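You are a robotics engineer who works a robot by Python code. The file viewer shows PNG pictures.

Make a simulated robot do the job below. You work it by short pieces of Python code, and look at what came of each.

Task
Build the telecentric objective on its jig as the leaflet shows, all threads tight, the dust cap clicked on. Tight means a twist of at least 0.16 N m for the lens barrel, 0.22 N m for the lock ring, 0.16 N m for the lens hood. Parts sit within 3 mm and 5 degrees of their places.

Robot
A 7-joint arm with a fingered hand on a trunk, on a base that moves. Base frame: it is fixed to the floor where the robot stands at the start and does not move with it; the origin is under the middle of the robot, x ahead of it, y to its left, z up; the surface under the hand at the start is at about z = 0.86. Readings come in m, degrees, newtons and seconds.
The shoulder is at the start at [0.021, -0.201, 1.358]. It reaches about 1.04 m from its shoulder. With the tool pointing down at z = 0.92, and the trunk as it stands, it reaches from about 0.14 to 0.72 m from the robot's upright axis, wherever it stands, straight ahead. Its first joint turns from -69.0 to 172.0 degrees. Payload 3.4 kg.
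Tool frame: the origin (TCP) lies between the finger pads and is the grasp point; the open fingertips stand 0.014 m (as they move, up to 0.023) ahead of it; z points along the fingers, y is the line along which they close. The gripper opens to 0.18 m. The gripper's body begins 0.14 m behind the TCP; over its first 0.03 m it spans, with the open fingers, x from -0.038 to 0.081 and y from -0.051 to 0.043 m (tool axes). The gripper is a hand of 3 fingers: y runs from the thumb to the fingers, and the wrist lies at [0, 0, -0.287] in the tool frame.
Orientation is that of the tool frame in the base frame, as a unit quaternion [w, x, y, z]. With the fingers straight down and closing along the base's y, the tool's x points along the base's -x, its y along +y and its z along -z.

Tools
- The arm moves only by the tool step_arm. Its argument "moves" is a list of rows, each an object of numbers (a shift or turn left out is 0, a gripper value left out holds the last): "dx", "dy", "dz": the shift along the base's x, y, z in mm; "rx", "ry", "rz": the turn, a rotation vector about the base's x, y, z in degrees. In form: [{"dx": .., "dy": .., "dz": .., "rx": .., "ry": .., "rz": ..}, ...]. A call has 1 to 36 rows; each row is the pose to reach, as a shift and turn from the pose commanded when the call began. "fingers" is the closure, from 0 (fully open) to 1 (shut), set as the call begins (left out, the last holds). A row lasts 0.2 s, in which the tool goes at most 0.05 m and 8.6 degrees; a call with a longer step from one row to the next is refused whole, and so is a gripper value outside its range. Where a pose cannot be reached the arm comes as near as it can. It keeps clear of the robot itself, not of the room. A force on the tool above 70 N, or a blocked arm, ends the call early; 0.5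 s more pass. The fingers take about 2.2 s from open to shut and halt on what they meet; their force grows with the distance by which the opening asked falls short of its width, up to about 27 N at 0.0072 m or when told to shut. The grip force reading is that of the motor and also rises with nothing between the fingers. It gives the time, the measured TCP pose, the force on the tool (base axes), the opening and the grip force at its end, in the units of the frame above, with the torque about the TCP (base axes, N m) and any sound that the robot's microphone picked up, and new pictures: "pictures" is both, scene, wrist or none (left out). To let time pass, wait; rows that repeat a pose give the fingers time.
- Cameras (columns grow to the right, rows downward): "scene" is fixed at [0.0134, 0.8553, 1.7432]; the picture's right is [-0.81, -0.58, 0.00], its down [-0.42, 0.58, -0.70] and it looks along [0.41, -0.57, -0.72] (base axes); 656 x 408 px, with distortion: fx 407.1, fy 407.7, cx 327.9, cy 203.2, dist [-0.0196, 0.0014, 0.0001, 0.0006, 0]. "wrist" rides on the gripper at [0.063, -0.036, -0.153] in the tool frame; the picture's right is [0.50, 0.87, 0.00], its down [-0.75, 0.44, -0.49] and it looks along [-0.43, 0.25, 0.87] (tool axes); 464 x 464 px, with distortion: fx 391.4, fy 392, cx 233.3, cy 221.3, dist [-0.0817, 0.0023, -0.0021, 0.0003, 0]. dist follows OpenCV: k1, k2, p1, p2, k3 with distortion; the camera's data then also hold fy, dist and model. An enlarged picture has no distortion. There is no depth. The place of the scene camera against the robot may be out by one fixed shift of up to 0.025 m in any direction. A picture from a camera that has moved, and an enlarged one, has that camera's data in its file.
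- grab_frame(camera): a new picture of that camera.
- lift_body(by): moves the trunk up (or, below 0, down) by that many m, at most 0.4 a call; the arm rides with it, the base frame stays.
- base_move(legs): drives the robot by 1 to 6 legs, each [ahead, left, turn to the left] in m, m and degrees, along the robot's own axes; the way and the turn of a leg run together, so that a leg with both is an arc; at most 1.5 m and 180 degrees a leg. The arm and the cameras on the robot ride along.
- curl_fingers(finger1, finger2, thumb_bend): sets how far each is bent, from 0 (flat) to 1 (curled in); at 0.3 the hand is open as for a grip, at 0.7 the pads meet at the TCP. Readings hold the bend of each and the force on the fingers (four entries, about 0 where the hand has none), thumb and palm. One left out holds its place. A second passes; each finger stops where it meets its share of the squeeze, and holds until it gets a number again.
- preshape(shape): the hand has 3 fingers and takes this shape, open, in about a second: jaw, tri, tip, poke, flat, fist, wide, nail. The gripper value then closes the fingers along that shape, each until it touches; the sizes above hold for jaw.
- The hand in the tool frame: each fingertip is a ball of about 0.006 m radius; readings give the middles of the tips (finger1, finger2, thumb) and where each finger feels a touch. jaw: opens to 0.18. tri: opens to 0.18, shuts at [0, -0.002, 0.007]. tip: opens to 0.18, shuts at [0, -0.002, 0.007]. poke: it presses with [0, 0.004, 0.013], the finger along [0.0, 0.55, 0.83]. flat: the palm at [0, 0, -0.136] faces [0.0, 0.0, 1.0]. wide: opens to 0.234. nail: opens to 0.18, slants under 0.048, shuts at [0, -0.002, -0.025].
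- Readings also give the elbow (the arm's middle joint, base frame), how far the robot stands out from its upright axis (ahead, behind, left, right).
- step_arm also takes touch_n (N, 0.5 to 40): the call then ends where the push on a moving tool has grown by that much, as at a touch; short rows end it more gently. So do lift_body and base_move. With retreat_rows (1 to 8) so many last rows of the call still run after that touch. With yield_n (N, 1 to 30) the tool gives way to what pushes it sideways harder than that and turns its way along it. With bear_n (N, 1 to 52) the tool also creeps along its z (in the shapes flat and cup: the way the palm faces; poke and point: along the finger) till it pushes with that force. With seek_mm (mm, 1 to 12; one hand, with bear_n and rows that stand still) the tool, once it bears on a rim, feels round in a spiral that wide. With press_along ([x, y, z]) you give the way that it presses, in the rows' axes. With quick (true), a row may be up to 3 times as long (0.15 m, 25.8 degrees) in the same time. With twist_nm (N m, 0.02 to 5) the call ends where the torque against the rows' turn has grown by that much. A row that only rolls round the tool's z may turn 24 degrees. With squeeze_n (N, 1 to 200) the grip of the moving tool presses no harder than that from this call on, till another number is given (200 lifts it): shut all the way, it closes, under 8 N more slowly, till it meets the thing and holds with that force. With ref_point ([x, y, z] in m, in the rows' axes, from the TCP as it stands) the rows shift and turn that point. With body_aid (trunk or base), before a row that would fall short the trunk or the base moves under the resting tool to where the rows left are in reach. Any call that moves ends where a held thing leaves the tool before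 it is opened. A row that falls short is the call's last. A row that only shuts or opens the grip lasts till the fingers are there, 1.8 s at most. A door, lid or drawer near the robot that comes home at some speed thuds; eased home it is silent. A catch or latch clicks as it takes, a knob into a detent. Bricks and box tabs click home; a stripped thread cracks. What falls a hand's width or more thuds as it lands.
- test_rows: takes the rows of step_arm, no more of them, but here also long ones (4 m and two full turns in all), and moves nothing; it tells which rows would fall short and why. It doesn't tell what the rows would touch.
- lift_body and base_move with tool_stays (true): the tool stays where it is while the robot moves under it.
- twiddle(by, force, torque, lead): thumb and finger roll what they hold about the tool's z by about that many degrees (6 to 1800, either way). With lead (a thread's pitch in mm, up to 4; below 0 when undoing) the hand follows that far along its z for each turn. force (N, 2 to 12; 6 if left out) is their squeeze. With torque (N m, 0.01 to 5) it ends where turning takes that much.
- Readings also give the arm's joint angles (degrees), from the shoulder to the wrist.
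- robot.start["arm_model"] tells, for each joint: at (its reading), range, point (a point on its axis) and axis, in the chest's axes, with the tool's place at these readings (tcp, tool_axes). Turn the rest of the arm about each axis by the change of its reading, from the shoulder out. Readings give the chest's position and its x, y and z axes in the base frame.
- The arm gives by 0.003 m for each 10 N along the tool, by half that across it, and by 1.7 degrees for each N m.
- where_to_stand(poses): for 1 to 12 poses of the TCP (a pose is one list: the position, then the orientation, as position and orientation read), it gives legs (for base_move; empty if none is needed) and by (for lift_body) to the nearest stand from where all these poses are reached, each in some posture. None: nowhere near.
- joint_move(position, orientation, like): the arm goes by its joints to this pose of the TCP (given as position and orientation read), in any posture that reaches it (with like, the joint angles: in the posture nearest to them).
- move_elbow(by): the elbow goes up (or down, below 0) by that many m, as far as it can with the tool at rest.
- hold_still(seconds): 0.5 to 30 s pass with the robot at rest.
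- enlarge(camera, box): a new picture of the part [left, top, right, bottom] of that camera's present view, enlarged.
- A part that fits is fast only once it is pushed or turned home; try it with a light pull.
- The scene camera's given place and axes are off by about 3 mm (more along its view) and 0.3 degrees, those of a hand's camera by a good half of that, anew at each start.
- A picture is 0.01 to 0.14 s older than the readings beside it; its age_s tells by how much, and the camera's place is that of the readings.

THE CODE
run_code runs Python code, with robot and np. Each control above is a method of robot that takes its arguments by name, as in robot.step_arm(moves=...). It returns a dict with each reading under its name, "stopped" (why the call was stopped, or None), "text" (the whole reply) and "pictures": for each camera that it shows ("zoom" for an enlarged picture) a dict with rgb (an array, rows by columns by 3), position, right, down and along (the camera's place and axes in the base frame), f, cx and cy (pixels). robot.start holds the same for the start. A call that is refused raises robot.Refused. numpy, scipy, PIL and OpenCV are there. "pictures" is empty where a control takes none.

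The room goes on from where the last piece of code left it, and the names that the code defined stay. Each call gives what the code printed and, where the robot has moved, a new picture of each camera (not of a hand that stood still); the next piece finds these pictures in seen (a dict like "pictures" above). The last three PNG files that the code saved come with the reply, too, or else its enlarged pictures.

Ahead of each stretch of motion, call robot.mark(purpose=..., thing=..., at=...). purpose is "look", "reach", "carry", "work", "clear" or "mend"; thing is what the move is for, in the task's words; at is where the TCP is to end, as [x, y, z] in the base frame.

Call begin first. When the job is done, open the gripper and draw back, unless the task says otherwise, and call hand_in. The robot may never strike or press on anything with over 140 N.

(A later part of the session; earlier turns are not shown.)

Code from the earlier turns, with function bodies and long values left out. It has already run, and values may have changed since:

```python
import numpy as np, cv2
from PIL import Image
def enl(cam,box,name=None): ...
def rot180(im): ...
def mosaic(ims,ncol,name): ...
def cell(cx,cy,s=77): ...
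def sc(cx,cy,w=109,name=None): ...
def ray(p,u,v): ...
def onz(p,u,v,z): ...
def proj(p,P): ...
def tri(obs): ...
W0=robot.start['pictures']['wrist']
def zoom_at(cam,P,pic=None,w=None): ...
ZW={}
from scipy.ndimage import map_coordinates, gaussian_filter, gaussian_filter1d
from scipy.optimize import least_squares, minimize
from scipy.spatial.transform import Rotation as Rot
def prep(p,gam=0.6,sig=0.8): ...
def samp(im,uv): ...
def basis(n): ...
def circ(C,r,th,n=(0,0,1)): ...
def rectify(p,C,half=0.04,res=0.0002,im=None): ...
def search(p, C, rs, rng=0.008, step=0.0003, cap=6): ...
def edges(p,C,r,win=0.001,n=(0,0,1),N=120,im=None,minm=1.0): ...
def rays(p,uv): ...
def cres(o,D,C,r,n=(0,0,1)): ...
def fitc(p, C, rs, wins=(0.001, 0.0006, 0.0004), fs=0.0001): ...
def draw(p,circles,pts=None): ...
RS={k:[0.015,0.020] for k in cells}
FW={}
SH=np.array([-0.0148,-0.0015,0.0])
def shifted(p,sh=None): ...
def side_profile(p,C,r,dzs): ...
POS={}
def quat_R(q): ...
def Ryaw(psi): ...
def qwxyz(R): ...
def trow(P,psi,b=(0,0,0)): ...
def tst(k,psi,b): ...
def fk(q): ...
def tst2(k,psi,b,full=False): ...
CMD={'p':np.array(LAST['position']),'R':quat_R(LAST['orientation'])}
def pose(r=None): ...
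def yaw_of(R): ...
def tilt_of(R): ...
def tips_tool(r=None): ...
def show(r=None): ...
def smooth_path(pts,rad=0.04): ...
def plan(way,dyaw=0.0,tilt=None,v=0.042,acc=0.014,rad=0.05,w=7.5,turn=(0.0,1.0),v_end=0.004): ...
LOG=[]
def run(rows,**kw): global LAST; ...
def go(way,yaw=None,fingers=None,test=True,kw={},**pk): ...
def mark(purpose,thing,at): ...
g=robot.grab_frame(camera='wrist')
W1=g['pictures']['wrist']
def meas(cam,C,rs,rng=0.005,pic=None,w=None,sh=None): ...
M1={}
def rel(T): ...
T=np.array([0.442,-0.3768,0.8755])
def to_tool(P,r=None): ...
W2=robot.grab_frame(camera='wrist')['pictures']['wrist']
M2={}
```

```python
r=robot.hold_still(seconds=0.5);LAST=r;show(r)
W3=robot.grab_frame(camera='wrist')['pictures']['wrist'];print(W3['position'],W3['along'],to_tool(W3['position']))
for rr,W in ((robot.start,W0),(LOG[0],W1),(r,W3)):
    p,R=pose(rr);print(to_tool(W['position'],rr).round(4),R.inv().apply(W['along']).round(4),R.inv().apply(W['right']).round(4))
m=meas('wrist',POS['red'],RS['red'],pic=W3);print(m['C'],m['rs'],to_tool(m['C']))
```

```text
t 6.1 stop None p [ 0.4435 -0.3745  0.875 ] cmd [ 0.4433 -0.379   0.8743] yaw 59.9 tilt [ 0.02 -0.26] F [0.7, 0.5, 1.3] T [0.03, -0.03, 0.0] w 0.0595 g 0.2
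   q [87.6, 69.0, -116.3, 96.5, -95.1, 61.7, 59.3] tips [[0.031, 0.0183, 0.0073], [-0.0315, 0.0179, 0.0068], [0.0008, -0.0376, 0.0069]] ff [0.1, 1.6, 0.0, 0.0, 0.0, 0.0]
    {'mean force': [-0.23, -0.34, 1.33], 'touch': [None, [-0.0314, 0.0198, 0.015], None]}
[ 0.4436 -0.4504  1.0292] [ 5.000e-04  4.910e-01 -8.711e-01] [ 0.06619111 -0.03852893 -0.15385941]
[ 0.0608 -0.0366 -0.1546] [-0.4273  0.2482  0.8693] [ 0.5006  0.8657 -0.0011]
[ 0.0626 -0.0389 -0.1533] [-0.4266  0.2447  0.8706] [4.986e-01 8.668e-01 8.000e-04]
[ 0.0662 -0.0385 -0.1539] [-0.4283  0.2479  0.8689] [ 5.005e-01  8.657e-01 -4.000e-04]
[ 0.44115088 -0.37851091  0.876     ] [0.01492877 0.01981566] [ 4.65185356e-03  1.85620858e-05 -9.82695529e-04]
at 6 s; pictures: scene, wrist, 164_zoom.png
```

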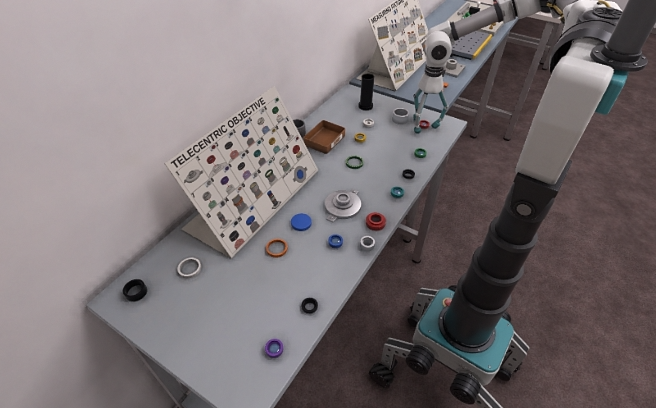

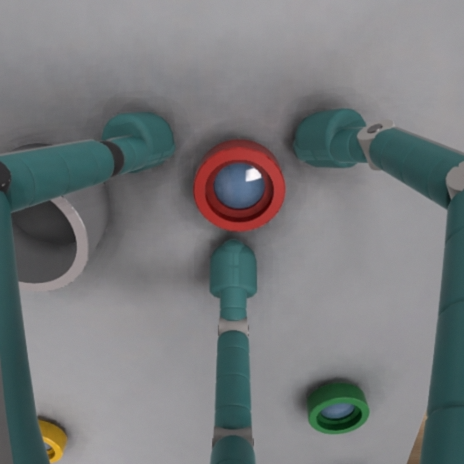

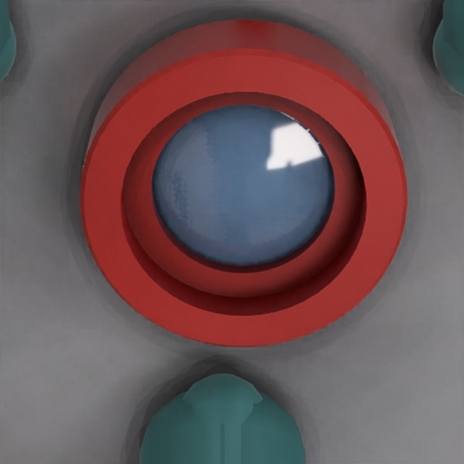

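```python
c_al=np.array([-0.4274,0.2468,0.8697]);c_al/=np.linalg.norm(c_al)
c_ri=np.array([0.5,0.866,0]);c_ri-=c_al*(c_ri@c_al);c_ri/=np.linalg.norm(c_ri);c_dn=np.cross(c_al,c_ri)
CT=np.stack([c_ri,c_dn,c_al],1);C0=np.array([0.063,-0.0364,-0.153])
def campose(W):
    R=Rot.from_matrix(np.stack([W['right'],W['down'],W['along']],1)@CT.T)
    return np.array(W['position'])-R.apply(C0),R
def in_tool(P,W):
    p,R=campose(W);return R.inv().apply(np.array(P)-p)
for W in (W0,W1,W2,W3):
    p,R=campose(W);print(p.round(4),round(yaw_of(R),2),tilt_of(R).round(2))
d=m['C']-campose(W3)[0];print(d)
r=run([dict(dx=-2.3,dy=0.3,dz=4.5)],pictures='none')
r=run([dict()],fingers=1.0,squeeze_n=14)
W=r['pictures']['wrist']
m=meas('wrist',[0.4415,-0.378,0.876],RS['red'],pic=W);print(m['C'],m['rs'],in_tool(m['C'],W),campose(W)[0])
```

```text
[ 0.3372 -0.0355  1.2722] 0.04 [-0.11  0.07]
[ 0.4437 -0.3741  0.9163] 59.81 [ 0.06 -0.37]
[ 0.4456 -0.3786  0.8751] 59.83 [ 0.04 -0.23]
[ 0.4437 -0.3781  0.876 ] 59.93 [-0.   -0.17]
[-2.49922116e-03 -4.26553703e-04  1.03295391e-05]
t 6.8 stop None p [ 0.4411 -0.3758  0.8788] cmd [ 0.441  -0.3787  0.8788] yaw 59.9 tilt [ 0.11 -0.2 ] F [0.2, 0.0, 0.1] T [0.01, -0.01, 0.0] w 0.0604 g 0.1
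   q [88.0, 69.5, -116.1, 97.4, -95.4, 62.2, 59.6] tips [[0.031, 0.0183, 0.0073], [-0.0315, 0.0186, 0.0072], [0.0008, -0.0376, 0.0069]] ff [0.0, 0.0, 0.0, 0.1, 0.0, 0.0]
    {"joints allow a turn about the tool's z of": [110.0, -230.0]}
t 8.7 stop None p [ 0.441  -0.3756  0.8791] cmd [ 0.441  -0.3787  0.8788] yaw 59.9 tilt [ 0.02 -0.26] F [0.0, -0.7, 1.5] T [0.06, 0.02, -0.01] w 0.0355 g 14.2
   q [88.0, 69.5, -116.1, 97.4, -95.3, 62.3, 59.6] tips [[0.0219, 0.0129, 0.0068], [-0.0197, 0.0117, 0.0075], [-0.0003, -0.0198, 0.0057]] ff [13.8, 12.5, 0.0, 0.0, 12.8, 0.0]
    {'mean force': [0.16, -0.03, 0.3], 'touch': [[0.0193, 0.012, 0.0075], [-0.0166, 0.0104, 0.0073], [0.0011, -0.0155, 0.0076]], "joints allow a turn about the tool's z of": [110.0, -230.0]}
Traceback (most recent call last):
  File "code19", line 15, in <module>
    W=r['pictures']['wrist']
      ~~~~~~~~~~~~~^^^^^^^^^
KeyError: 'wrist'
at 9 s; pictures: scene, wrist
```

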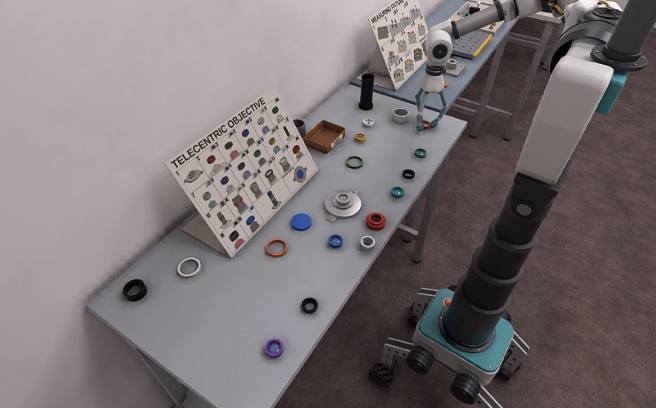

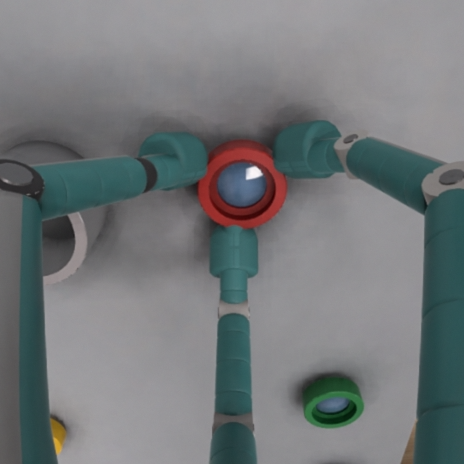

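```python
W=seen['wrist']
m=meas('wrist',[0.4415,-0.378,0.876],RS['red'],pic=W);print(m['C'],m['rs'],m['e'],in_tool(m['C'],W),campose(W)[0])
ms=meas('scene',[0.4415,-0.378,0.876],RS['red']);print(ms['C'],ms['rs'],ms['e'])
mosaic([draw(m['z'],[(m['C'],r) for r in m['rs']]),ms['z']['rgb']],2,'a.png');
```

```text
[ 0.43797143 -0.37623636  0.876     ] [0.01486186 0.01975414] 7.95731618204211e-05 [0.00118609 0.00372582 0.00390015] [ 0.4417876  -0.37706315  0.87990551]
[ 0.43940002 -0.37407495  0.876     ] [0.01540104 0.02001061] 5.92155821617325e-05
at 9 s; pictures: a.png
```

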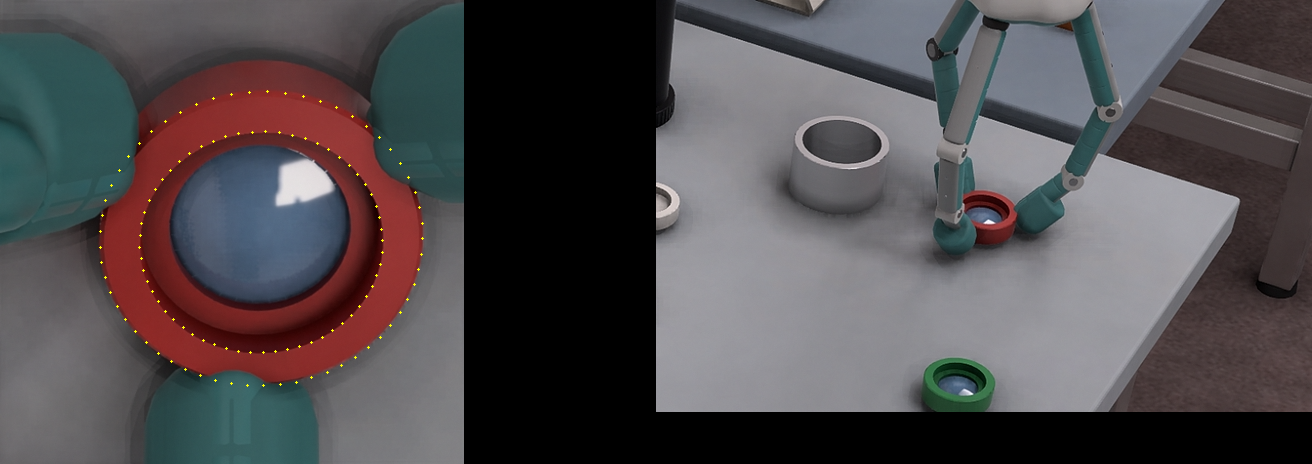

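```python
JIG=np.array([0.458,0.1355,0.894])
YJ=40
def tcp_for(off_tool,yaw,xy): return np.array(xy[:2])-Ryaw(yaw).apply(off_tool)[:2]
off=in_tool(m['C'],W)
xy=tcp_for(off,YJ,JIG)
mark('carry','red lens cell',[xy[0],xy[1],0.909])
p=CMD['p']
r=go([[p[0],p[1],0.965],[xy[0],xy[1],0.965],[xy[0],xy[1],0.931]],yaw=YJ,turn=(0.1,0.9))
```

```text
t 13.3 stop None p [0.4612 0.1351 0.9328] cmd [0.4613 0.1334 0.931 ] yaw 40.2 tilt [0.18 0.19] F [0.3, 0.0, -0.3] T [0.02, 0.0, -0.01] w 0.0331 g 13.8
   q [86.8, 4.3, -107.2, 79.4, -90.5, 72.1, 125.5] tips [[0.0219, 0.0157, 0.0072], [-0.0199, 0.0133, 0.0073], [0.0002, -0.0184, 0.0069]] ff [15.9, 15.0, 0.1, 0.0, 6.7, 0.0]
    {'touch': [[0.0188, 0.0133, 0.0069], [-0.0161, 0.0122, 0.0069], [0.0013, -0.015, 0.0076]], "joints allow a turn about the tool's z of": [40.0, -290.0]}
at 13 s; pictures: scene, wrist
```

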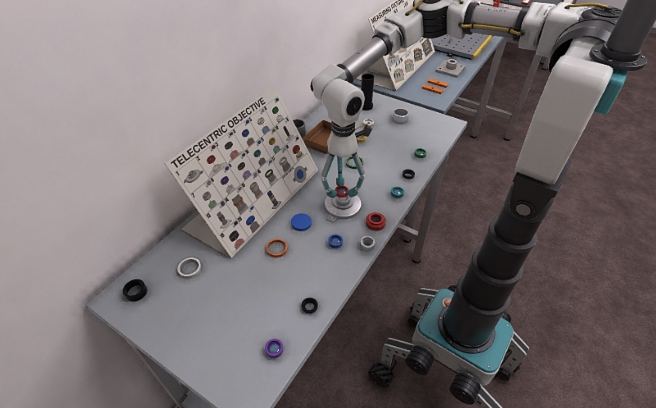

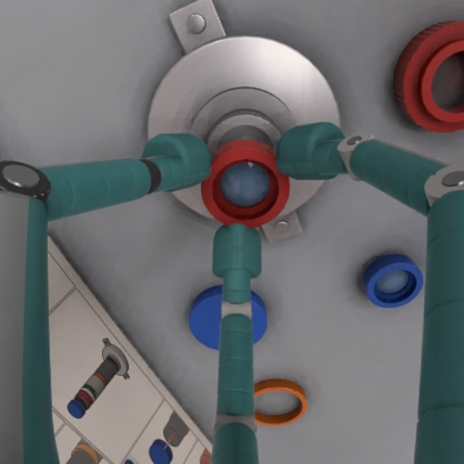

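```python
W=seen['wrist'];pc,Rc=campose(W)
Hc=pc+Rc.apply(off)
m=meas('wrist',Hc,RS['red'],pic=W);print(m['C'],m['rs'],m['e'],in_tool(m['C'],W),campose(W)[0])
ms=meas('scene',Hc,RS['red']);print(ms['C'],ms['rs'],ms['e'])
zw=zoom_at('wrist',Hc+[0,0,-0.015],W,w=170)
mosaic([draw(zw,[(m['C'],r) for r in m['rs']]+[(JIG,0.015),(JIG,0.02)]),draw(ms['z'],[(ms['C'],r) for r in ms['rs']])],2,'a.png');
Image.fromarray(ms['z']['rgb'][80:340,200:460]).resize((1040,1040),Image.LANCZOS).save('b.png')
```

```text
[0.45760012 0.1382314  0.92960684] [0.01476786 0.01959031] 7.400716938558809e-05 [0.00196633 0.00500333 0.00389653] [0.46232162 0.13567829 0.93351476]
[0.45914083 0.14242143 0.92960684] [0.01500229 0.0196592 ] 5.018357898136684e-05
at 13 s; pictures: a.png, b.png
```

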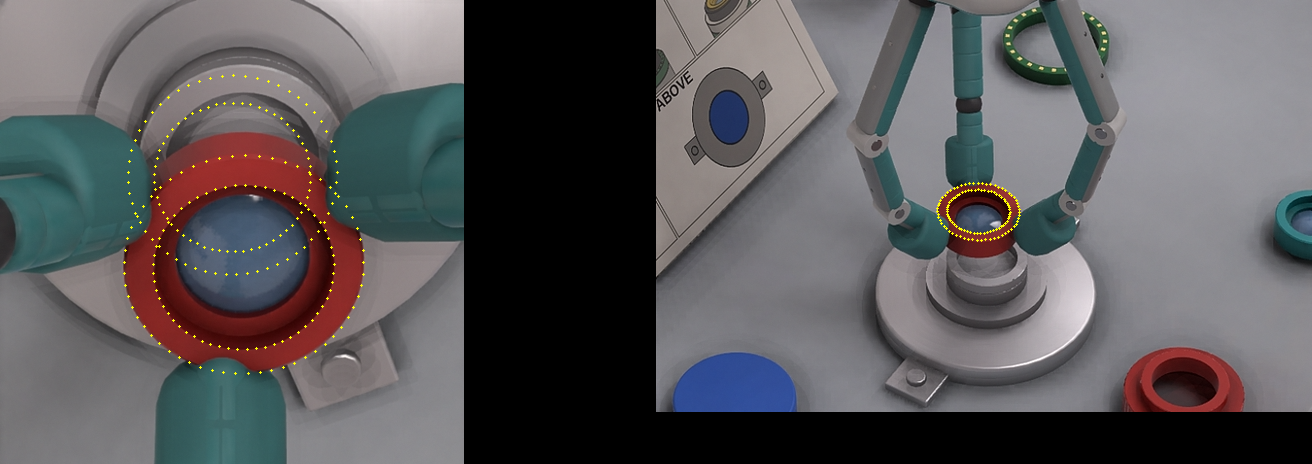

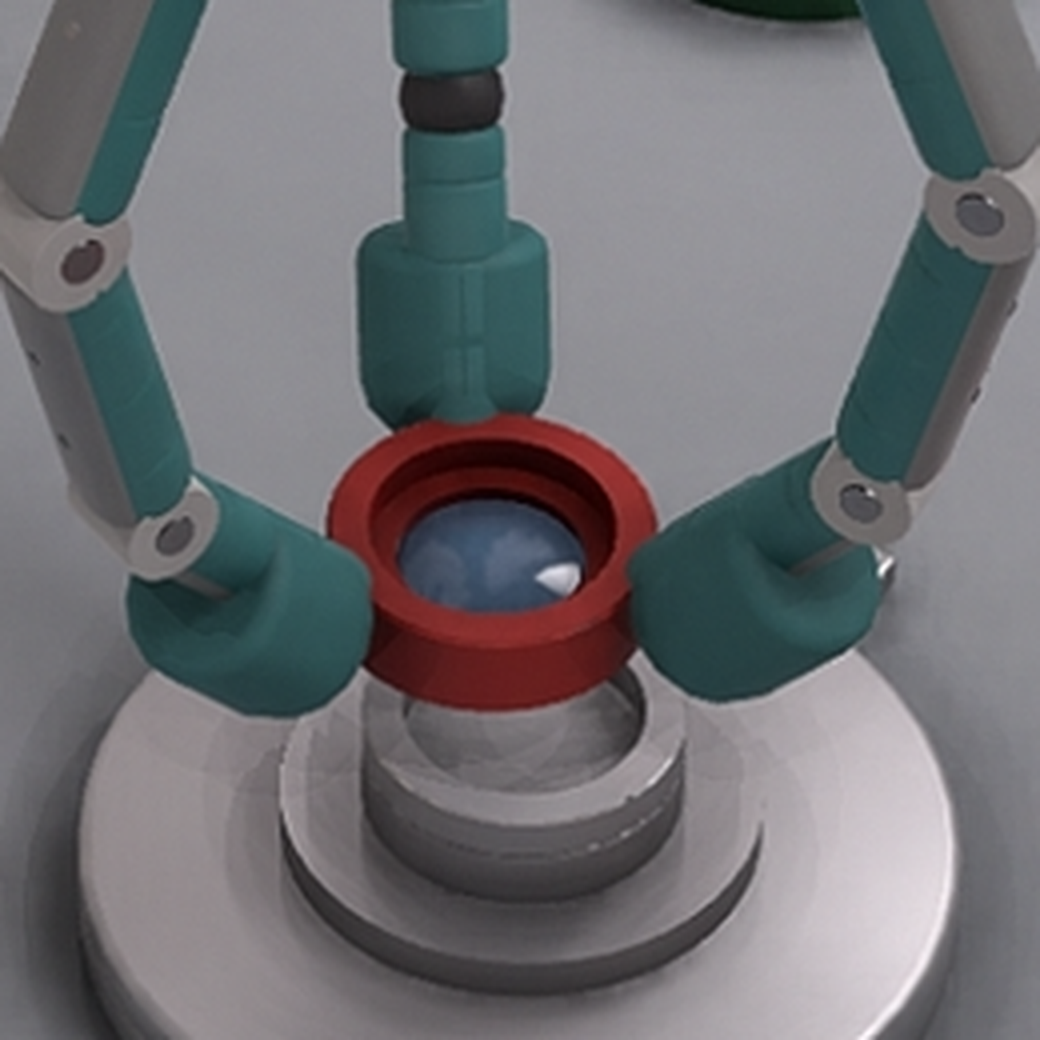

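```python
def seg_dist(o,P,A,B):
    # least distance between segments o->P[i] and A->B (sampled on A->B)
    D=P-o;L=np.linalg.norm(D,axis=1);U=D/L[:,None];best=np.full(len(P),9.)
    for t in np.linspace(0,1,12):
        Q=A+(B-A)*t;s=np.clip(U@(Q-o),0,L);best=np.minimum(best,np.linalg.norm(o+U*s[:,None]-Q,axis=1))
    return best
def finger_caps(Hc,Rh,ztip,Rtool):
    caps=[]
    for a in (30,150,270):
        u=Rtool.apply([np.cos(np.radians(a)),np.sin(np.radians(a)),0]);up=np.array([0,0,1.])
        tip=np.array([Hc[0],Hc[1],ztip])+u*(Rh+0.005)
        caps+= [(tip+u*0.004+up*0.003,tip+u*0.02+up*0.013,0.0125),(tip+u*0.024+up*0.02,tip+u*0.042+up*0.065,0.010),(tip+u*0.042+up*0.065,tip+u*0.01+up*0.14,0.011)]
    return caps
def visible(o,P,caps=(),cyls=()):
    v=np.ones(len(P),bool)
    for A,B,r in caps: v&=seg_dist(o,P,A,B)>r
    for C,r,z0,z1 in cyls:
        for z in np.linspace(z0,z1,12):
            t=(z-o[2])/(P[:,2]-o[2]);Q=o+(P-o)*t[:,None]
            v&=~((t<0.999)&(np.linalg.norm(Q[:,:2]-C[:2],axis=1)<r))
    return v
def edges2(p,im,C,r,win,n=(0,0,1),caps=(),cyls=(),side=0,N=160,minm=0.8):
    th=np.linspace(0,2*np.pi,N,endpoint=False);o=np.array(p['position']);P=circ(C,r,th,n)
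    v=visible(o,P,caps,cyls)
    if side:
        rad=(P-C)/r;to=o-C;to[2]=0;to/=np.linalg.norm(to);v&=(rad@to)*side>0.15
    ds=np.linspace(-win,win,41)
    UV=np.stack([proj(p,circ(C,r+d,th,n)) for d in ds],1)
    V=samp(im,UV.reshape(-1,2)).reshape(N,len(ds),3)
    sp=np.linalg.norm(UV[:,1]-UV[:,0],axis=-1)
    G=np.linalg.norm(np.gradient(V,axis=1),axis=-1)/sp[:,None];out=[];H,Wd=im.shape[:2]
    for i in np.where(v)[0]:
        j=G[i].argmax()
        if j<2 or j>38 or G[i,j]<minm: continue
        w=np.clip(G[i]-0.7*G[i,j],0,None);lo=hi=j
        while lo>0 and w[lo-1]>0: lo-=1
        while hi<40 and w[hi+1]>0: hi+=1
        uv=(UV[i,lo:hi+1]*w[lo:hi+1,None]).sum(0)/w[lo:hi+1].sum()
        if 2<uv[0]<Wd-3 and 2<uv[1]<H-3: out.append(uv)
    return np.array(out).reshape(-1,2)
def search2(p,im,C,rs,rng,caps=(),cyls=(),step=0.00025):
    half=max(rs)+rng+0.002;res=step/1.5
    R,g=rectify(p,C,half,res,im);gx=np.gradient(R,axis=0);gy=np.gradient(R,axis=1)
    th=np.linspace(0,2*np.pi,72,endpoint=False);o=np.arange(-rng,rng+1e-9,step);OX,OY=np.meshgrid(o,o,indexing='ij');S=np.zeros(OX.shape)
    vis=[visible(np.array(p['position']),circ(C,r,th),caps,cyls) for r in rs]
    for i,t in enumerate(th):
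        if not any(v[i] for v in vis): continue
        G=np.sqrt(np.minimum(np.clip(np.linalg.norm(gx*np.cos(t)+gy*np.sin(t),axis=-1)-np.linalg.norm(-gx*np.sin(t)+gy*np.cos(t),axis=-1),0,None),16))
        for r,v in zip(rs,vis):
            if v[i]: S+=map_coordinates(G,[(OX+r*np.cos(t)+half)/res,(OY+r*np.sin(t)+half)/res],order=1,mode='nearest')
    i=np.unravel_index(S.argmax(),S.shape)
    return np.array([C[0]+OX[i],C[1]+OY[i],C[2]])
def joint(Hc,T,rsH,rsT,RH,hH,dtip,W=None,rng=0.004,gam=0.6,name='a.png',ww=None,useT_scene=True,tilt_sd=0.02,wts=(1,0.4)):
    # Hc: guess of held top centre (wrist frame of reference); T: target top centre (scene frame of reference)
    W=W or robot.grab_frame(camera='wrist')['pictures']['wrist'];Rt=campose(W)[1]
    S=robot.grab_frame(camera='scene')['pictures']['scene']
    Hc=np.array(Hc,float);T=np.array(T,float)
    d=(Hc-W['position'])@W['along'];w=ww or int(2*(max(rsH)+0.004)/d*391)
    zH=zoom_at('wrist',Hc,W,w);d=(T-W['position'])@W['along'];zT=zoom_at('wrist',T,W,int(2*(max(rsT)+0.008)/d*391))
    sH=shifted(zoom_at('scene',Hc-SH,S));sT=sH if abs(Hc[2]-T[2])<0.05 else shifted(zoom_at('scene',T-SH,S))
    im={id(z):prep(z,gam) for z in (zH,zT,sH,sT)}
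    def occ(H): return finger_caps(H,RH,H[2]-dtip,Rt),[(H,RH+0.0012,H[2]-hH,H[2])]
    Hw=search2(zH,im[id(zH)],Hc,rsH,rng,occ(Hc)[0])
    Tw=search2(zT,im[id(zT)],T,rsT,rng+0.001,*occ(Hw))
    dW=T-Tw
    Hs=search2(sH,im[id(sH)],Hw+dW,rsH,rng+0.001,occ(Hw+dW)[0])
    Ts=T.copy()
    E={}
    def refit(z,C,rs,caps,cyls,free=True):
        C=C.copy();rs=list(rs);r0=list(rs);o=np.array(z['position'])
        for win in (0.001,0.0006,0.00045):
            EE=[edges2(z,im[id(z)],C,r,win,caps=caps,cyls=cyls) for r in rs];D=[rays(z,e) if len(e) else np.zeros((0,3)) for e in EE]
            f=lambda x:np.concatenate([cres(o,dd,np.array([x[0],x[1],C[2]]),x[2+i]) for i,dd in enumerate(D)]+[np.repeat((x[2:]-r0)*0.3,4)])
            s=least_squares(f,[C[0],C[1]]+rs,loss='cauchy',f_scale=0.0001,x_scale=0.001);C[:2]=s.x[:2];rs=list(s.x[2:])
        return C,rs,EE,D
    fHw=refit(zH,Hw,rsH,occ(Hw)[0],());fTw=refit(zT,Tw,rsT,*occ(Hw));fHs=refit(sH,Hs,rsH,occ(Hs)[0],())
    fTs=refit(sT,Ts,rsT,*occ(Hs)) if useT_scene else None
    nH,nT=len(rsH),len(rsT);oW=np.array(W['position']);oS=np.array(sH['position']);uT=(T-oS)/np.linalg.norm(T-oS)
    def f(x):
        H=x[:3];dw=x[3:6];n=[x[6],x[7],1];rh=x[8:8+nH];rt=x[8+nH:];out=[]
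        for i in range(nH):
            out+=[wts[i]*cres(oW+dw,fHw[3][i],H,rh[i],n),0.6*wts[i]*cres(oS,fHs[3][i],H,rh[i],n)]
        for i in range(nT): out+=[wts[i]*cres(oW+dw,fTw[3][i],T,rt[i])]
        out+=[np.repeat(dw*0.03,3),np.repeat((rh-rsH)*0.4,4),np.repeat((rt-rsT)*0.4,4),np.repeat(x[6:8]*0.00005/tilt_sd,2)]
        return np.concatenate(out)
    s=least_squares(f,np.r_[(Hw+dW+Hs)/2,dW,0,0,rsH,rsT],loss='soft_l1',f_scale=0.00008,x_scale=np.r_[[0.001]*6,0.02,0.02,[0.001]*(nH+nT)])
    x=s.x;H=x[:3];dw=x[3:6];n=[x[6],x[7],1]
    print('held',H.round(4),'held-target mm',((H-T)*1000).round(2),'dW',(dw*1000).round(1),'tilt deg',np.degrees(x[6:8]).round(2),'r',(x[8:]*1000).round(2),'res',round(np.median(np.abs(s.fun))*1000,3),'n',[len(e) for ff in (fHw,fTw,fHs) for e in ff[2]])
    if fTs: print('   target in scene now',((fTs[0]-T)*1000).round(2),np.round(np.array(fTs[1])*1000,2))
    inh=in_tool(H-dw,W);print('   in tool',inh.round(4))
    def dots(z,EE,cs,crop=None):
        I=(255*(z['rgb']/255)**0.7).astype(np.uint8);k=1
        if crop is not None:
            u,v=proj(z,crop)[0].astype(int);I=np.pad(I,((120,120),(120,120),(0,0)))[v+4:v+236,u+4:u+236];I=cv2.resize(I,None,fx=2,fy=2,interpolation=cv2.INTER_CUBIC);tr=lambda uv:(uv-[u-116,v-116]+0.5)*2-0.5
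        else: tr=lambda uv:uv
        I=np.ascontiguousarray(I)
        for C,r,nn in cs:
            for uv in tr(proj(z,circ(C,r,np.linspace(0,6.28,48),nn))): cv2.circle(I,(int(round(uv[0])),int(round(uv[1]))),1,(255,0,255),-1)
        for e in EE:
            for uv in tr(e): cv2.circle(I,(int(round(uv[0])),int(round(uv[1]))),1,(255,255,0),-1)
        return I
    mosaic([dots(zH,fHw[2],[(H-dw,r,n) for r in x[8:8+nH]]),dots(zT,fTw[2],[(T-dw,r,(0,0,1)) for r in x[8+nH:]]),
            dots(sH,fHs[2],[(H,r,n) for r in x[8:8+nH]]+[(T,r,(0,0,1)) for r in x[8+nH:]],crop=H-[0,0,0.015])],3,name)
    return dict(H=H,rel=H-T,dW=dw,tilt=np.degrees(x[6:8]),inh=inh)
RC=[0.01495,0.01975]
TJ=POS['jig'].copy()
J=joint(m['C']-[0,0,0.001],TJ,RC,RC,0.02,0.012,0.004)
```

```text
held [0.4603 0.1406 0.9275] held-target mm [ 2.38  4.95 33.52] dW [ 2.4  1.4 -0.3] tilt deg [-0.67  0.33] r [14.96 19.71 14.9  19.99] res 0.02 n [160, 95, 64, 61, 139, 71]
   target in scene now [ 0.01 -0.04  0.  ] [14.93 20.15]
   in tool [0.0012 0.0055 0.0057]
at 13 s; pictures: a.png
```

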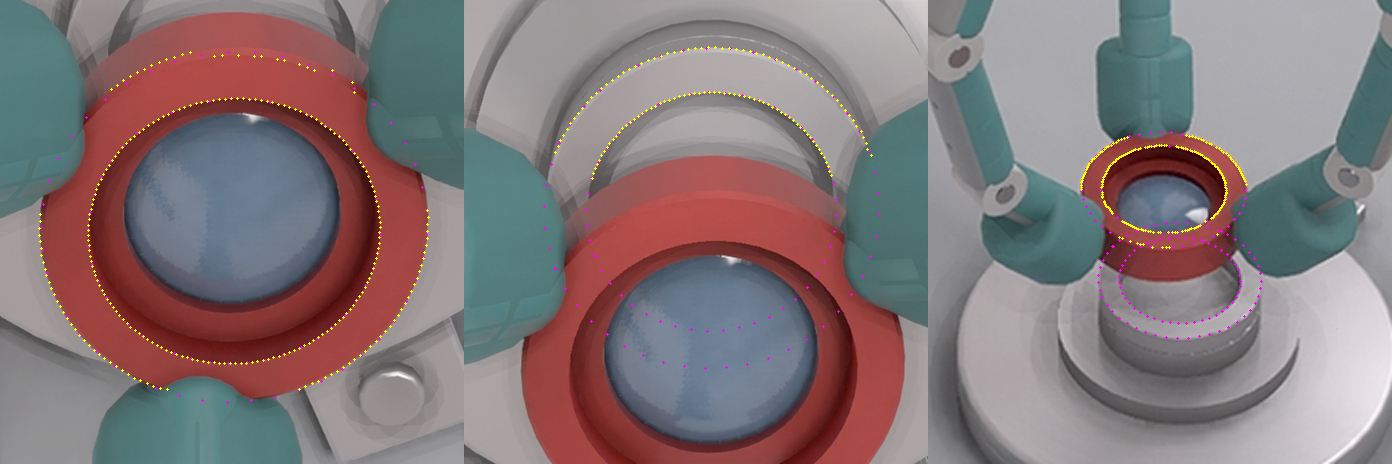

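```python
r=run([dict(dx=-1.5,dy=-3.1,dz=-5),dict(dx=-2.38,dy=-4.95,dz=-11),dict(dx=-2.38,dy=-4.95,dz=-15)])
Wn=robot.grab_frame(camera='wrist')['pictures']['wrist'];pc,Rc=campose(Wn)
J=joint(pc+Rc.apply(J['inh']),TJ,RC,RC,0.02,0.012,0.002,W=Wn,rng=0.003)
```

```text
t 14.5 stop None p [0.4583 0.1302 0.9171] cmd [0.4589 0.1285 0.916 ] yaw 40.2 tilt [0.18 0.19] F [-0.7, -0.3, -0.8] T [0.01, 0.0, -0.05] w 0.0344 g 14.0
   q [85.6, 4.7, -108.0, 79.6, -91.6, 71.0, 125.8] tips [[0.0222, 0.0137, 0.0077], [-0.0199, 0.0133, 0.0073], [-0.0007, -0.0184, 0.0058]] ff [15.9, 14.7, 0.0, 0.0, 6.4, 0.1]
    {'touch': [[0.0201, 0.0132, 0.0069], [-0.0174, 0.0134, 0.0065], [0.0016, -0.0153, 0.007]], "joints allow a turn about the tool's z of": [40.0, -290.0]}
held [0.4584 0.1339 0.9108] held-target mm [ 0.53 -1.68 16.82] dW [ 2.3  1.6 -0.7] tilt deg [-1.19  0.89] r [14.97 19.81 14.95 22.26] res 0.032 n [160, 98, 0, 27, 118, 61]
   target in scene now [ 0.31 -0.43  0.  ] [14.95 19.68]
   in tool [0.0011 0.0055 0.0059]
at 15 s; pictures: scene, wrist, a.png
```

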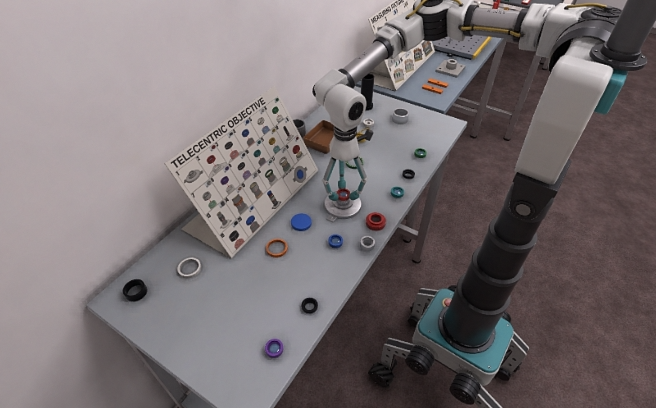

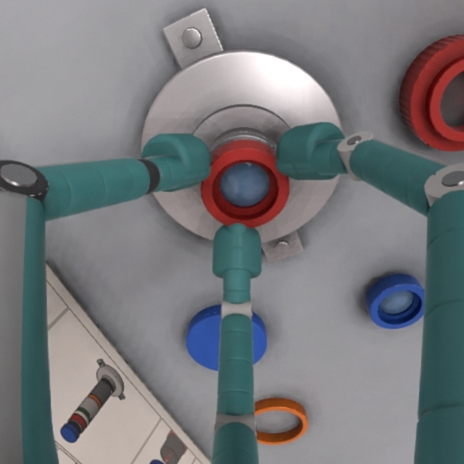

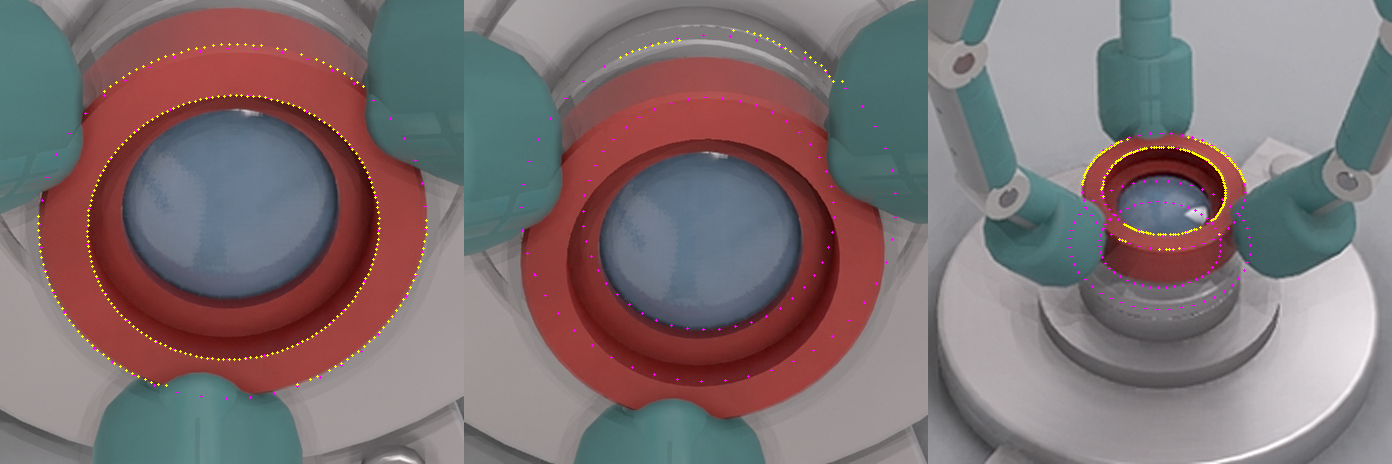

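```python
r=run([dict(dx=0.2,dy=0.1,dz=-z) for z in (2,4,5.5,7,8,9)],touch_n=4)
print(r['text'])
Wn=robot.grab_frame(camera='wrist')['pictures']['wrist'];pc,Rc=campose(Wn)
def scene_top(C,rs,xy=None,RH=0.02,dtip=0.003,held=True,gam=0.6,rng=0.005,S=None):
    # top rim in the scene camera; height if it is on the axis xy, and the sideways miss
    C=np.array(C,float);S=S or robot.grab_frame(camera='scene')['pictures']['scene']
    z=shifted(zoom_at('scene',C-SH,S));im=prep(z,gam);o=np.array(z['position'])
    caps=finger_caps(C,RH,C[2]-dtip,CMD['R']) if held else ()
    C1=search2(z,im,C,rs,rng,caps);r0=list(rs);rs=list(rs)
    for win in (0.001,0.0006,0.00045):
        EE=[edges2(z,im,C1,r,win,caps=caps) for r in rs];D=[rays(z,e) if len(e) else np.zeros((0,3)) for e in EE]
        f=lambda x:np.concatenate([(1,0.4)[i]*cres(o,dd,np.array([x[0],x[1],C1[2]]),x[2+i]) for i,dd in enumerate(D)]+[np.repeat((x[2:]-r0)*0.3,4)])
        s=least_squares(f,[C1[0],C1[1]]+rs,loss='cauchy',f_scale=0.0001,x_scale=0.001);C1[:2]=s.x[:2];rs=list(s.x[2:])
    xy=TJ[:2] if xy is None else np.array(xy[:2]);u=(C1-o)/(C1[2]-o[2]);h=u[:2]/np.linalg.norm(u[:2])
    t=((xy-C1[:2])@h)/(u[:2]@h);Q=C1+u*t
    lat=(Q[:2]-xy)@np.array([-h[1],h[0]])
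    print('scene: top on axis at z=%.4f, sideways %.2f mm, r %s, n %s'%(Q[2],lat*1000,np.round(np.array(rs)*1000,2),[len(e) for e in EE]))
    uu,vv=proj(z,C1-[0,0,0.012])[0].astype(int);I=(255*(z['rgb']/255)**0.7).astype(np.uint8);I=np.pad(I,((120,120),(120,120),(0,0)))[vv+4:vv+236,uu+4:uu+236];I=cv2.resize(I,None,fx=3,fy=3,interpolation=cv2.INTER_CUBIC)
    for r_ in rs:
        for uv in (proj(z,circ(C1,r_,np.linspace(0,6.28,36)))-[uu-116,vv-116]+0.5)*3-0.5: cv2.circle(I,(int(round(uv[0])),int(round(uv[1]))),1,(255,0,255),-1)
    Image.fromarray(I).save('s.png')
    return Q
Q=scene_top(TJ+[0,0,0.013],RC)
```

```text
t 16.4 stop None p [0.4597 0.1301 0.9094] cmd [0.4591 0.1286 0.907 ] yaw 40.3 tilt [0.07 0.15] F [-0.8, -0.1, 3.7] T [0.03, 0.03, 0.02] w 0.0337 g 13.8
   q [85.0, 4.6, -108.3, 79.0, -91.9, 70.5, 125.4] tips [[0.0222, 0.0137, 0.0077], [-0.0199, 0.0133, 0.0073], [0.0005, -0.0181, 0.0075]] ff [16.6, 14.9, 0.0, 0.0, 6.0, 0.1]
    {'touch': [[0.0195, 0.0131, 0.0069], [-0.0172, 0.0128, 0.0063], [0.0012, -0.0149, 0.0069]], "joints allow a turn about the tool's z of": [40.0, -290.0]}
t: 16.4
position: [0.4597, 0.1301, 0.9094]
orientation: [0.001, -0.345, 0.939, 0.001]
wrist_force: [-0.8, -0.1, 3.7]
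torque: [0.03, 0.03, 0.02]
gripper_width: 0.0337
grasp_force: 13.8
shape: jaw
bend: [0.61, 0.62, 0.64]
finger forces: [16.6, 14.9, 0.0, 0.0, 6.0, 0.1]
fingertips: [[0.0222, 0.0137, 0.0077], [-0.0199, 0.0133, 0.0073], [0.0005, -0.0181, 0.0075]]
touch: [[0.0195, 0.0131, 0.0069], [-0.0172, 0.0128, 0.0063], [0.0012, -0.0149, 0.0069]]
joint angles: [85.0, 4.6, -108.3, 79.0, -91.9, 70.5, 125.4]
elbow: [0.4047, -0.2002, 1.3151]
joints allow a turn about the tool's z of: [40.0, -290.0]
trunk travel left (down, up): [-0.468, 0.075]
robot x, y, heading: [0.0021, 0.0005, 0.2]
stands out: [0.57, 0.256, 0.239, 0.279]
chest position: [0.0056, -0.0028, 1.361]
chest axes: [[1.0, 0.0, -0.0058], [0.0, 1.0, 0.0018], [0.0058, -0.0018, 1.0]]
scene: top on axis at z=0.9065, sideways -0.02 mm, r [14.89 19.55], n [135, 62]
at 16 s; pictures: scene, wrist, s.png
```

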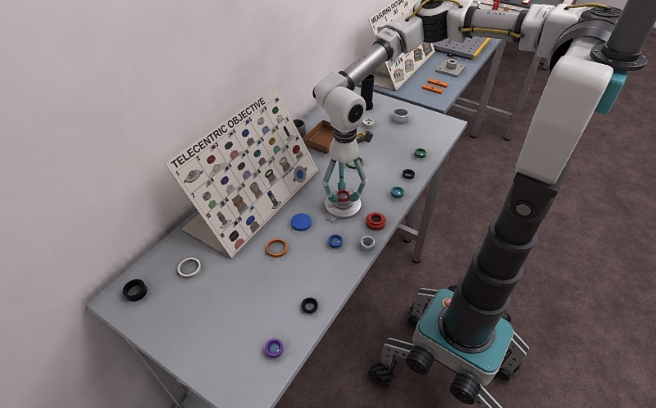

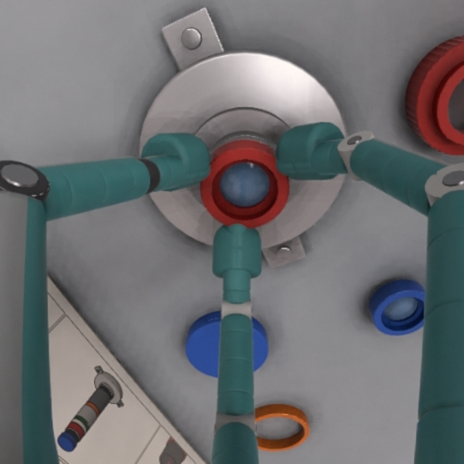

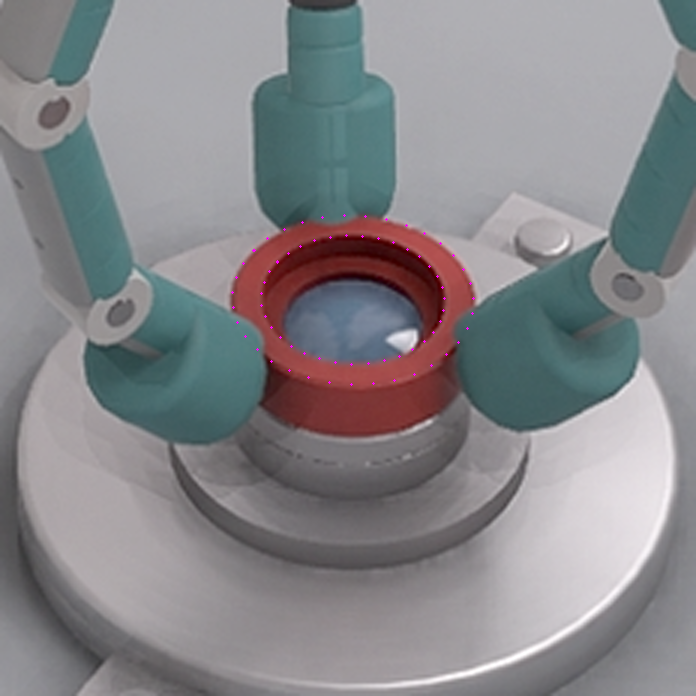

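```python
mark('work','red lens cell',CMD['p']-[0,0,0.003])
r=run([dict(dz=-1.5),dict(dz=-3)],touch_n=9)
Q=scene_top(TJ+[0,0,0.0125],RC)
```

```text
t 17.4 stop None p [0.4587 0.1304 0.9092] cmd [0.4591 0.1286 0.904 ] yaw 40.2 tilt [0.28 0.23] F [0.4, -2.2, 10.6] T [0.07, 0.04, 0.04] w 0.0337 g 13.8
   q [84.9, 4.5, -108.3, 78.9, -92.1, 70.4, 125.4] tips [[0.0216, 0.0136, 0.0058], [-0.0199, 0.0133, 0.0073], [0.0, -0.0178, 0.0071]] ff [17.4, 15.9, 0.0, 0.1, 7.8, 0.1]
    {'touch': [[0.0186, 0.0134, 0.0068], [-0.0171, 0.012, 0.0074], [0.0005, -0.015, 0.0068]], "joints allow a turn about the tool's z of": [50.0, -290.0]}
scene: top on axis at z=0.9065, sideways -0.03 mm, r [14.9  19.55], n [141, 62]
at 17 s; pictures: scene, wrist, s.png
```

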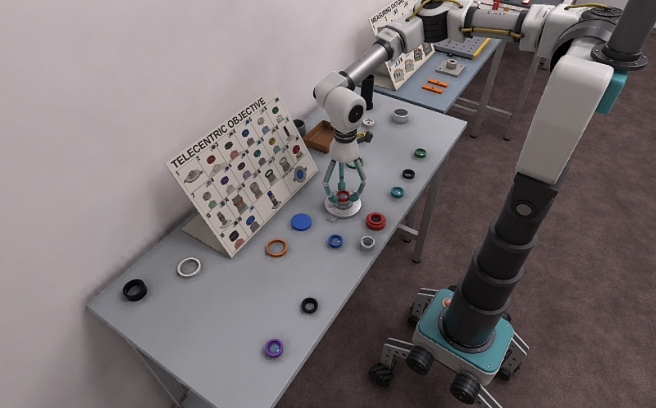

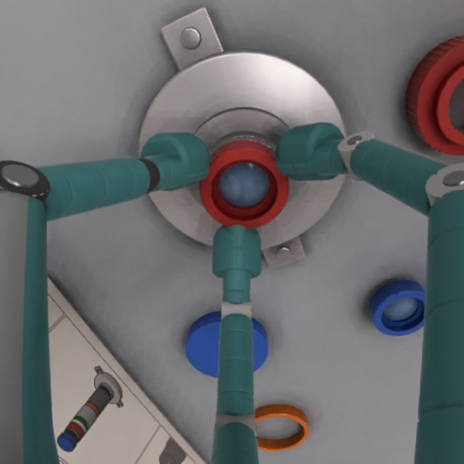

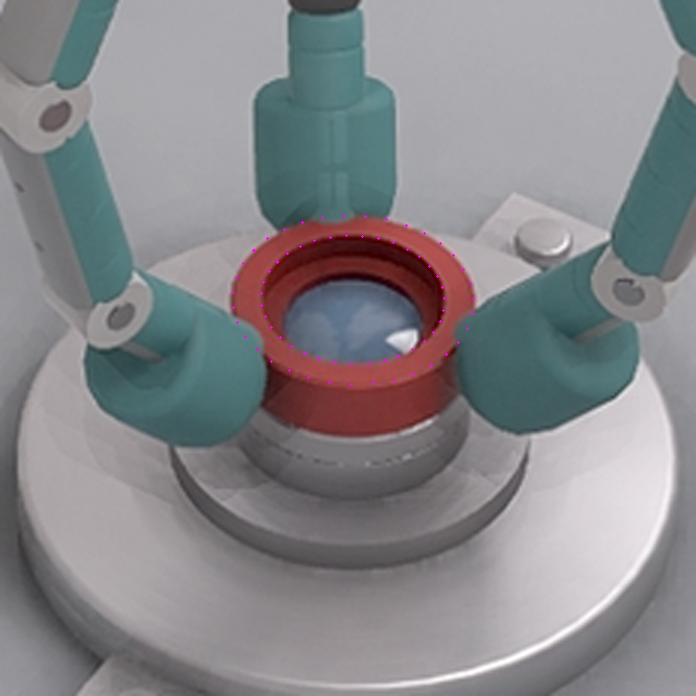

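```python
OPEN=0.665
def release(thing,unload,fingers=OPEN):
    mark('clear',thing,CMD['p']+[0,0,0.04])
    return run([dict(dz=unload),dict(dz=unload)],fingers=fingers)
BIAS=np.array([-0.003,-0.0032])
OFF=np.array([0.0008,0.004,0])
def reach(k,thing,yaw,z,fingers=OPEN,up=0.035,zt=None,P=None,via=None):
    P=POS[k] if P is None else P
    xy=tcp_for(OFF,yaw,P[:2]+BIAS);p=CMD['p'];mark('reach',thing,[xy[0],xy[1],z])
    z1=p[2]+up;z2=zt or z+0.055
    way=[[p[0],p[1],z1]]+(via or [])+[[xy[0],xy[1],z2],[xy[0],xy[1],z]]
    return go(way,yaw=yaw,fingers=fingers,turn=(0.1,0.85),rad=0.035)
def look_pick(k,rs=None,zc=-0.0015):
    W=robot.grab_frame(camera='wrist')['pictures']['wrist'];rs=rs or RS[k]
    m=meas('wrist',POS[k]+[0,0,zc],rs,pic=W);print(k,m['C'].round(4),(m['rs']*1000).round(2),'in tool',in_tool(m['C'],W).round(4));return m,in_tool(m['C'],W)
r=release('red lens cell',4.5)
r=reach('blk1','black spacer',40,0.877,up=0.045)
m,it=look_pick('blk1')
T1=scene_top(TJ+[0,0,0.0125],RC,held=False)
```

```text
t 18.4 stop None p [0.4578 0.1304 0.9098] cmd [0.4591 0.1286 0.9085] yaw 40.1 tilt [0.18 0.19] F [-0.7, 0.0, 0.3] T [0.0, 0.02, 0.01] w 0.0545 g 0.1
   q [85.0, 4.6, -108.3, 79.2, -92.1, 70.6, 125.6] tips [[0.0305, 0.0189, 0.007], [-0.0281, 0.0183, 0.008], [0.0003, -0.0313, 0.006]] ff [0.1, 0.0, 0.1, 0.0, 0.0, 0.0]
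    {"joints allow a turn about the tool's z of": [40.0, -290.0]}
t 21.3 stop None p [ 0.3609 -0.1026  0.8796] cmd [ 0.3606 -0.1042  0.877 ] yaw 40.1 tilt [-0.25  0.03] F [-0.2, -0.4, 0.1] T [-0.01, 0.02, 0.01] w 0.0607 g 0.0
   q [86.5, 38.1, -117.4, 114.0, -105.9, 64.7, 130.2] tips [[0.0305, 0.0189, 0.007], [-0.0326, 0.0172, 0.0066], [-0.001, -0.0366, 0.0069]] ff [0.0, 0.1, 0.0, 0.1, 0.0, 0.0]
    {"joints allow a turn about the tool's z of": [40.0, -300.0]}
blk1 [ 0.3591 -0.1002  0.8705] [15.02 19.96] in tool [-0.      0.0037  0.0083]
scene: top on axis at z=0.9064, sideways 0.17 mm, r [14.9  19.58], n [139, 89]
at 21 s; pictures: scene, wrist, s.png
```

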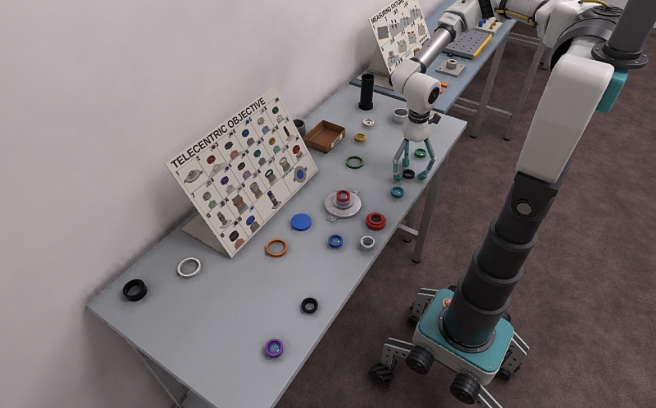

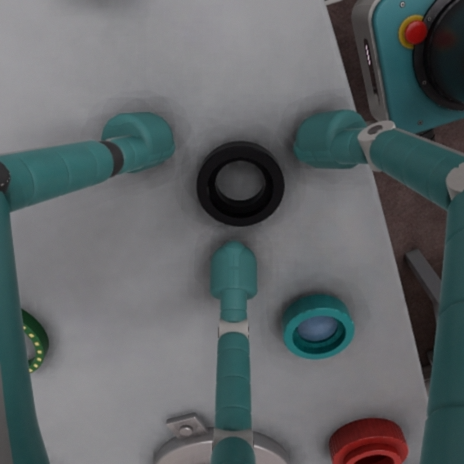

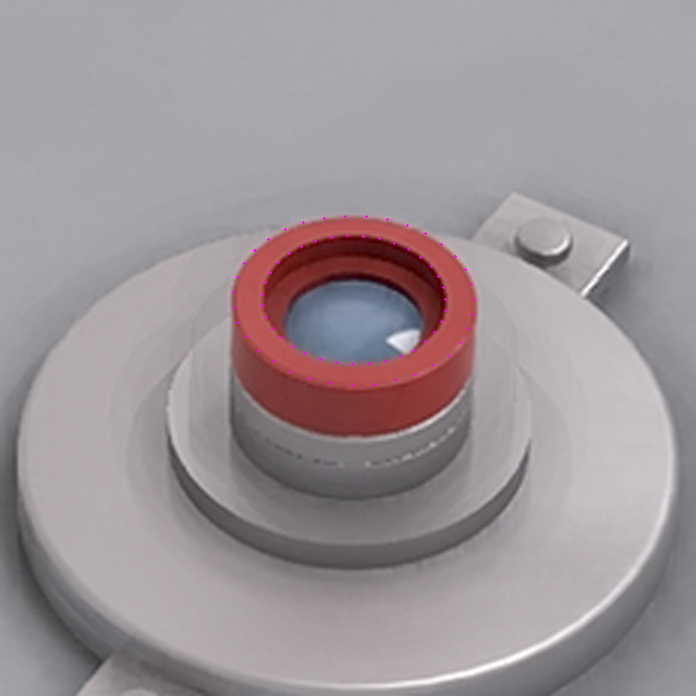

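```python
def grip(sq=14,dz=0,dx=0,dy=0):
    rows=[dict(dx=dx,dy=dy,dz=dz)]
    if dz or dx or dy:
        run(rows);rows=[dict()]
    return run(rows,fingers=1.0,squeeze_n=sq)
def look_held(C,rs,name='a.png'):
    W=robot.grab_frame(camera='wrist')['pictures']['wrist']
    m=meas('wrist',C,rs,pic=W);it=in_tool(m['C'],W);print('held',m['C'].round(4),(m['rs']*1000).round(2),'in tool',it.round(4))
    zs=zoom_at('scene',np.array(C)-SH);u,v=proj(shifted(zs),C)[0].astype(int)
    I=np.pad(zs['rgb'],((120,120),(120,120),(0,0)))[v+43:v+197,u+43:u+197];I=cv2.resize(I,None,fx=3,fy=3,interpolation=cv2.INTER_CUBIC)
    g=lambda a:(255*(a/255)**0.7).astype(np.uint8)
    mosaic([g(draw(m['z'],[(m['C'],r) for r in m['rs']])),g(I)],2,name);return it
r=grip(12,dz=-1.9)
it=look_held(m['C'],RC)
```

```text
t 21.8 stop None p [ 0.3592 -0.1023  0.8757] cmd [ 0.3606 -0.1042  0.8751] yaw 40.1 tilt [-0.22 -0.08] F [0.9, -0.6, 0.2] T [-0.01, -0.03, 0.01] w 0.0607 g 0.2
   q [86.3, 38.1, -117.5, 113.9, -106.2, 64.6, 130.1] tips [[0.0305, 0.0189, 0.007], [-0.0326, 0.0172, 0.0066], [-0.001, -0.0366, 0.0069]] ff [0.1, 0.0, 0.0, 0.0, 0.1, 0.0]
    {"joints allow a turn about the tool's z of": [40.0, -310.0]}
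t 23.4 stop None p [ 0.3594 -0.1019  0.8758] cmd [ 0.3606 -0.1042  0.8751] yaw 40.1 tilt [-0.22 -0.08] F [-0.6, -0.5, -0.3] T [-0.01, 0.0, 0.03] w 0.0347 g 12.1
   q [86.3, 38.1, -117.5, 113.9, -106.2, 64.6, 130.1] tips [[0.0205, 0.0131, 0.0064], [-0.0213, 0.0117, 0.0071], [0.0002, -0.0207, 0.0063]] ff [10.5, 10.6, 0.0, 0.1, 11.2, 0.0]
    {'mean force': [0.1, 0.11, 0.07], 'touch': [[0.0165, 0.0113, 0.0075], [-0.0184, 0.0102, 0.0075], [-0.0003, -0.0174, 0.0065]], "joints allow a turn about the tool's z of": [40.0, -310.0]}
held [ 0.3587 -0.1001  0.8705] [15.07 20.15] in tool [-0.0009  0.003   0.0067]
at 23 s; pictures: scene, wrist, a.png
```

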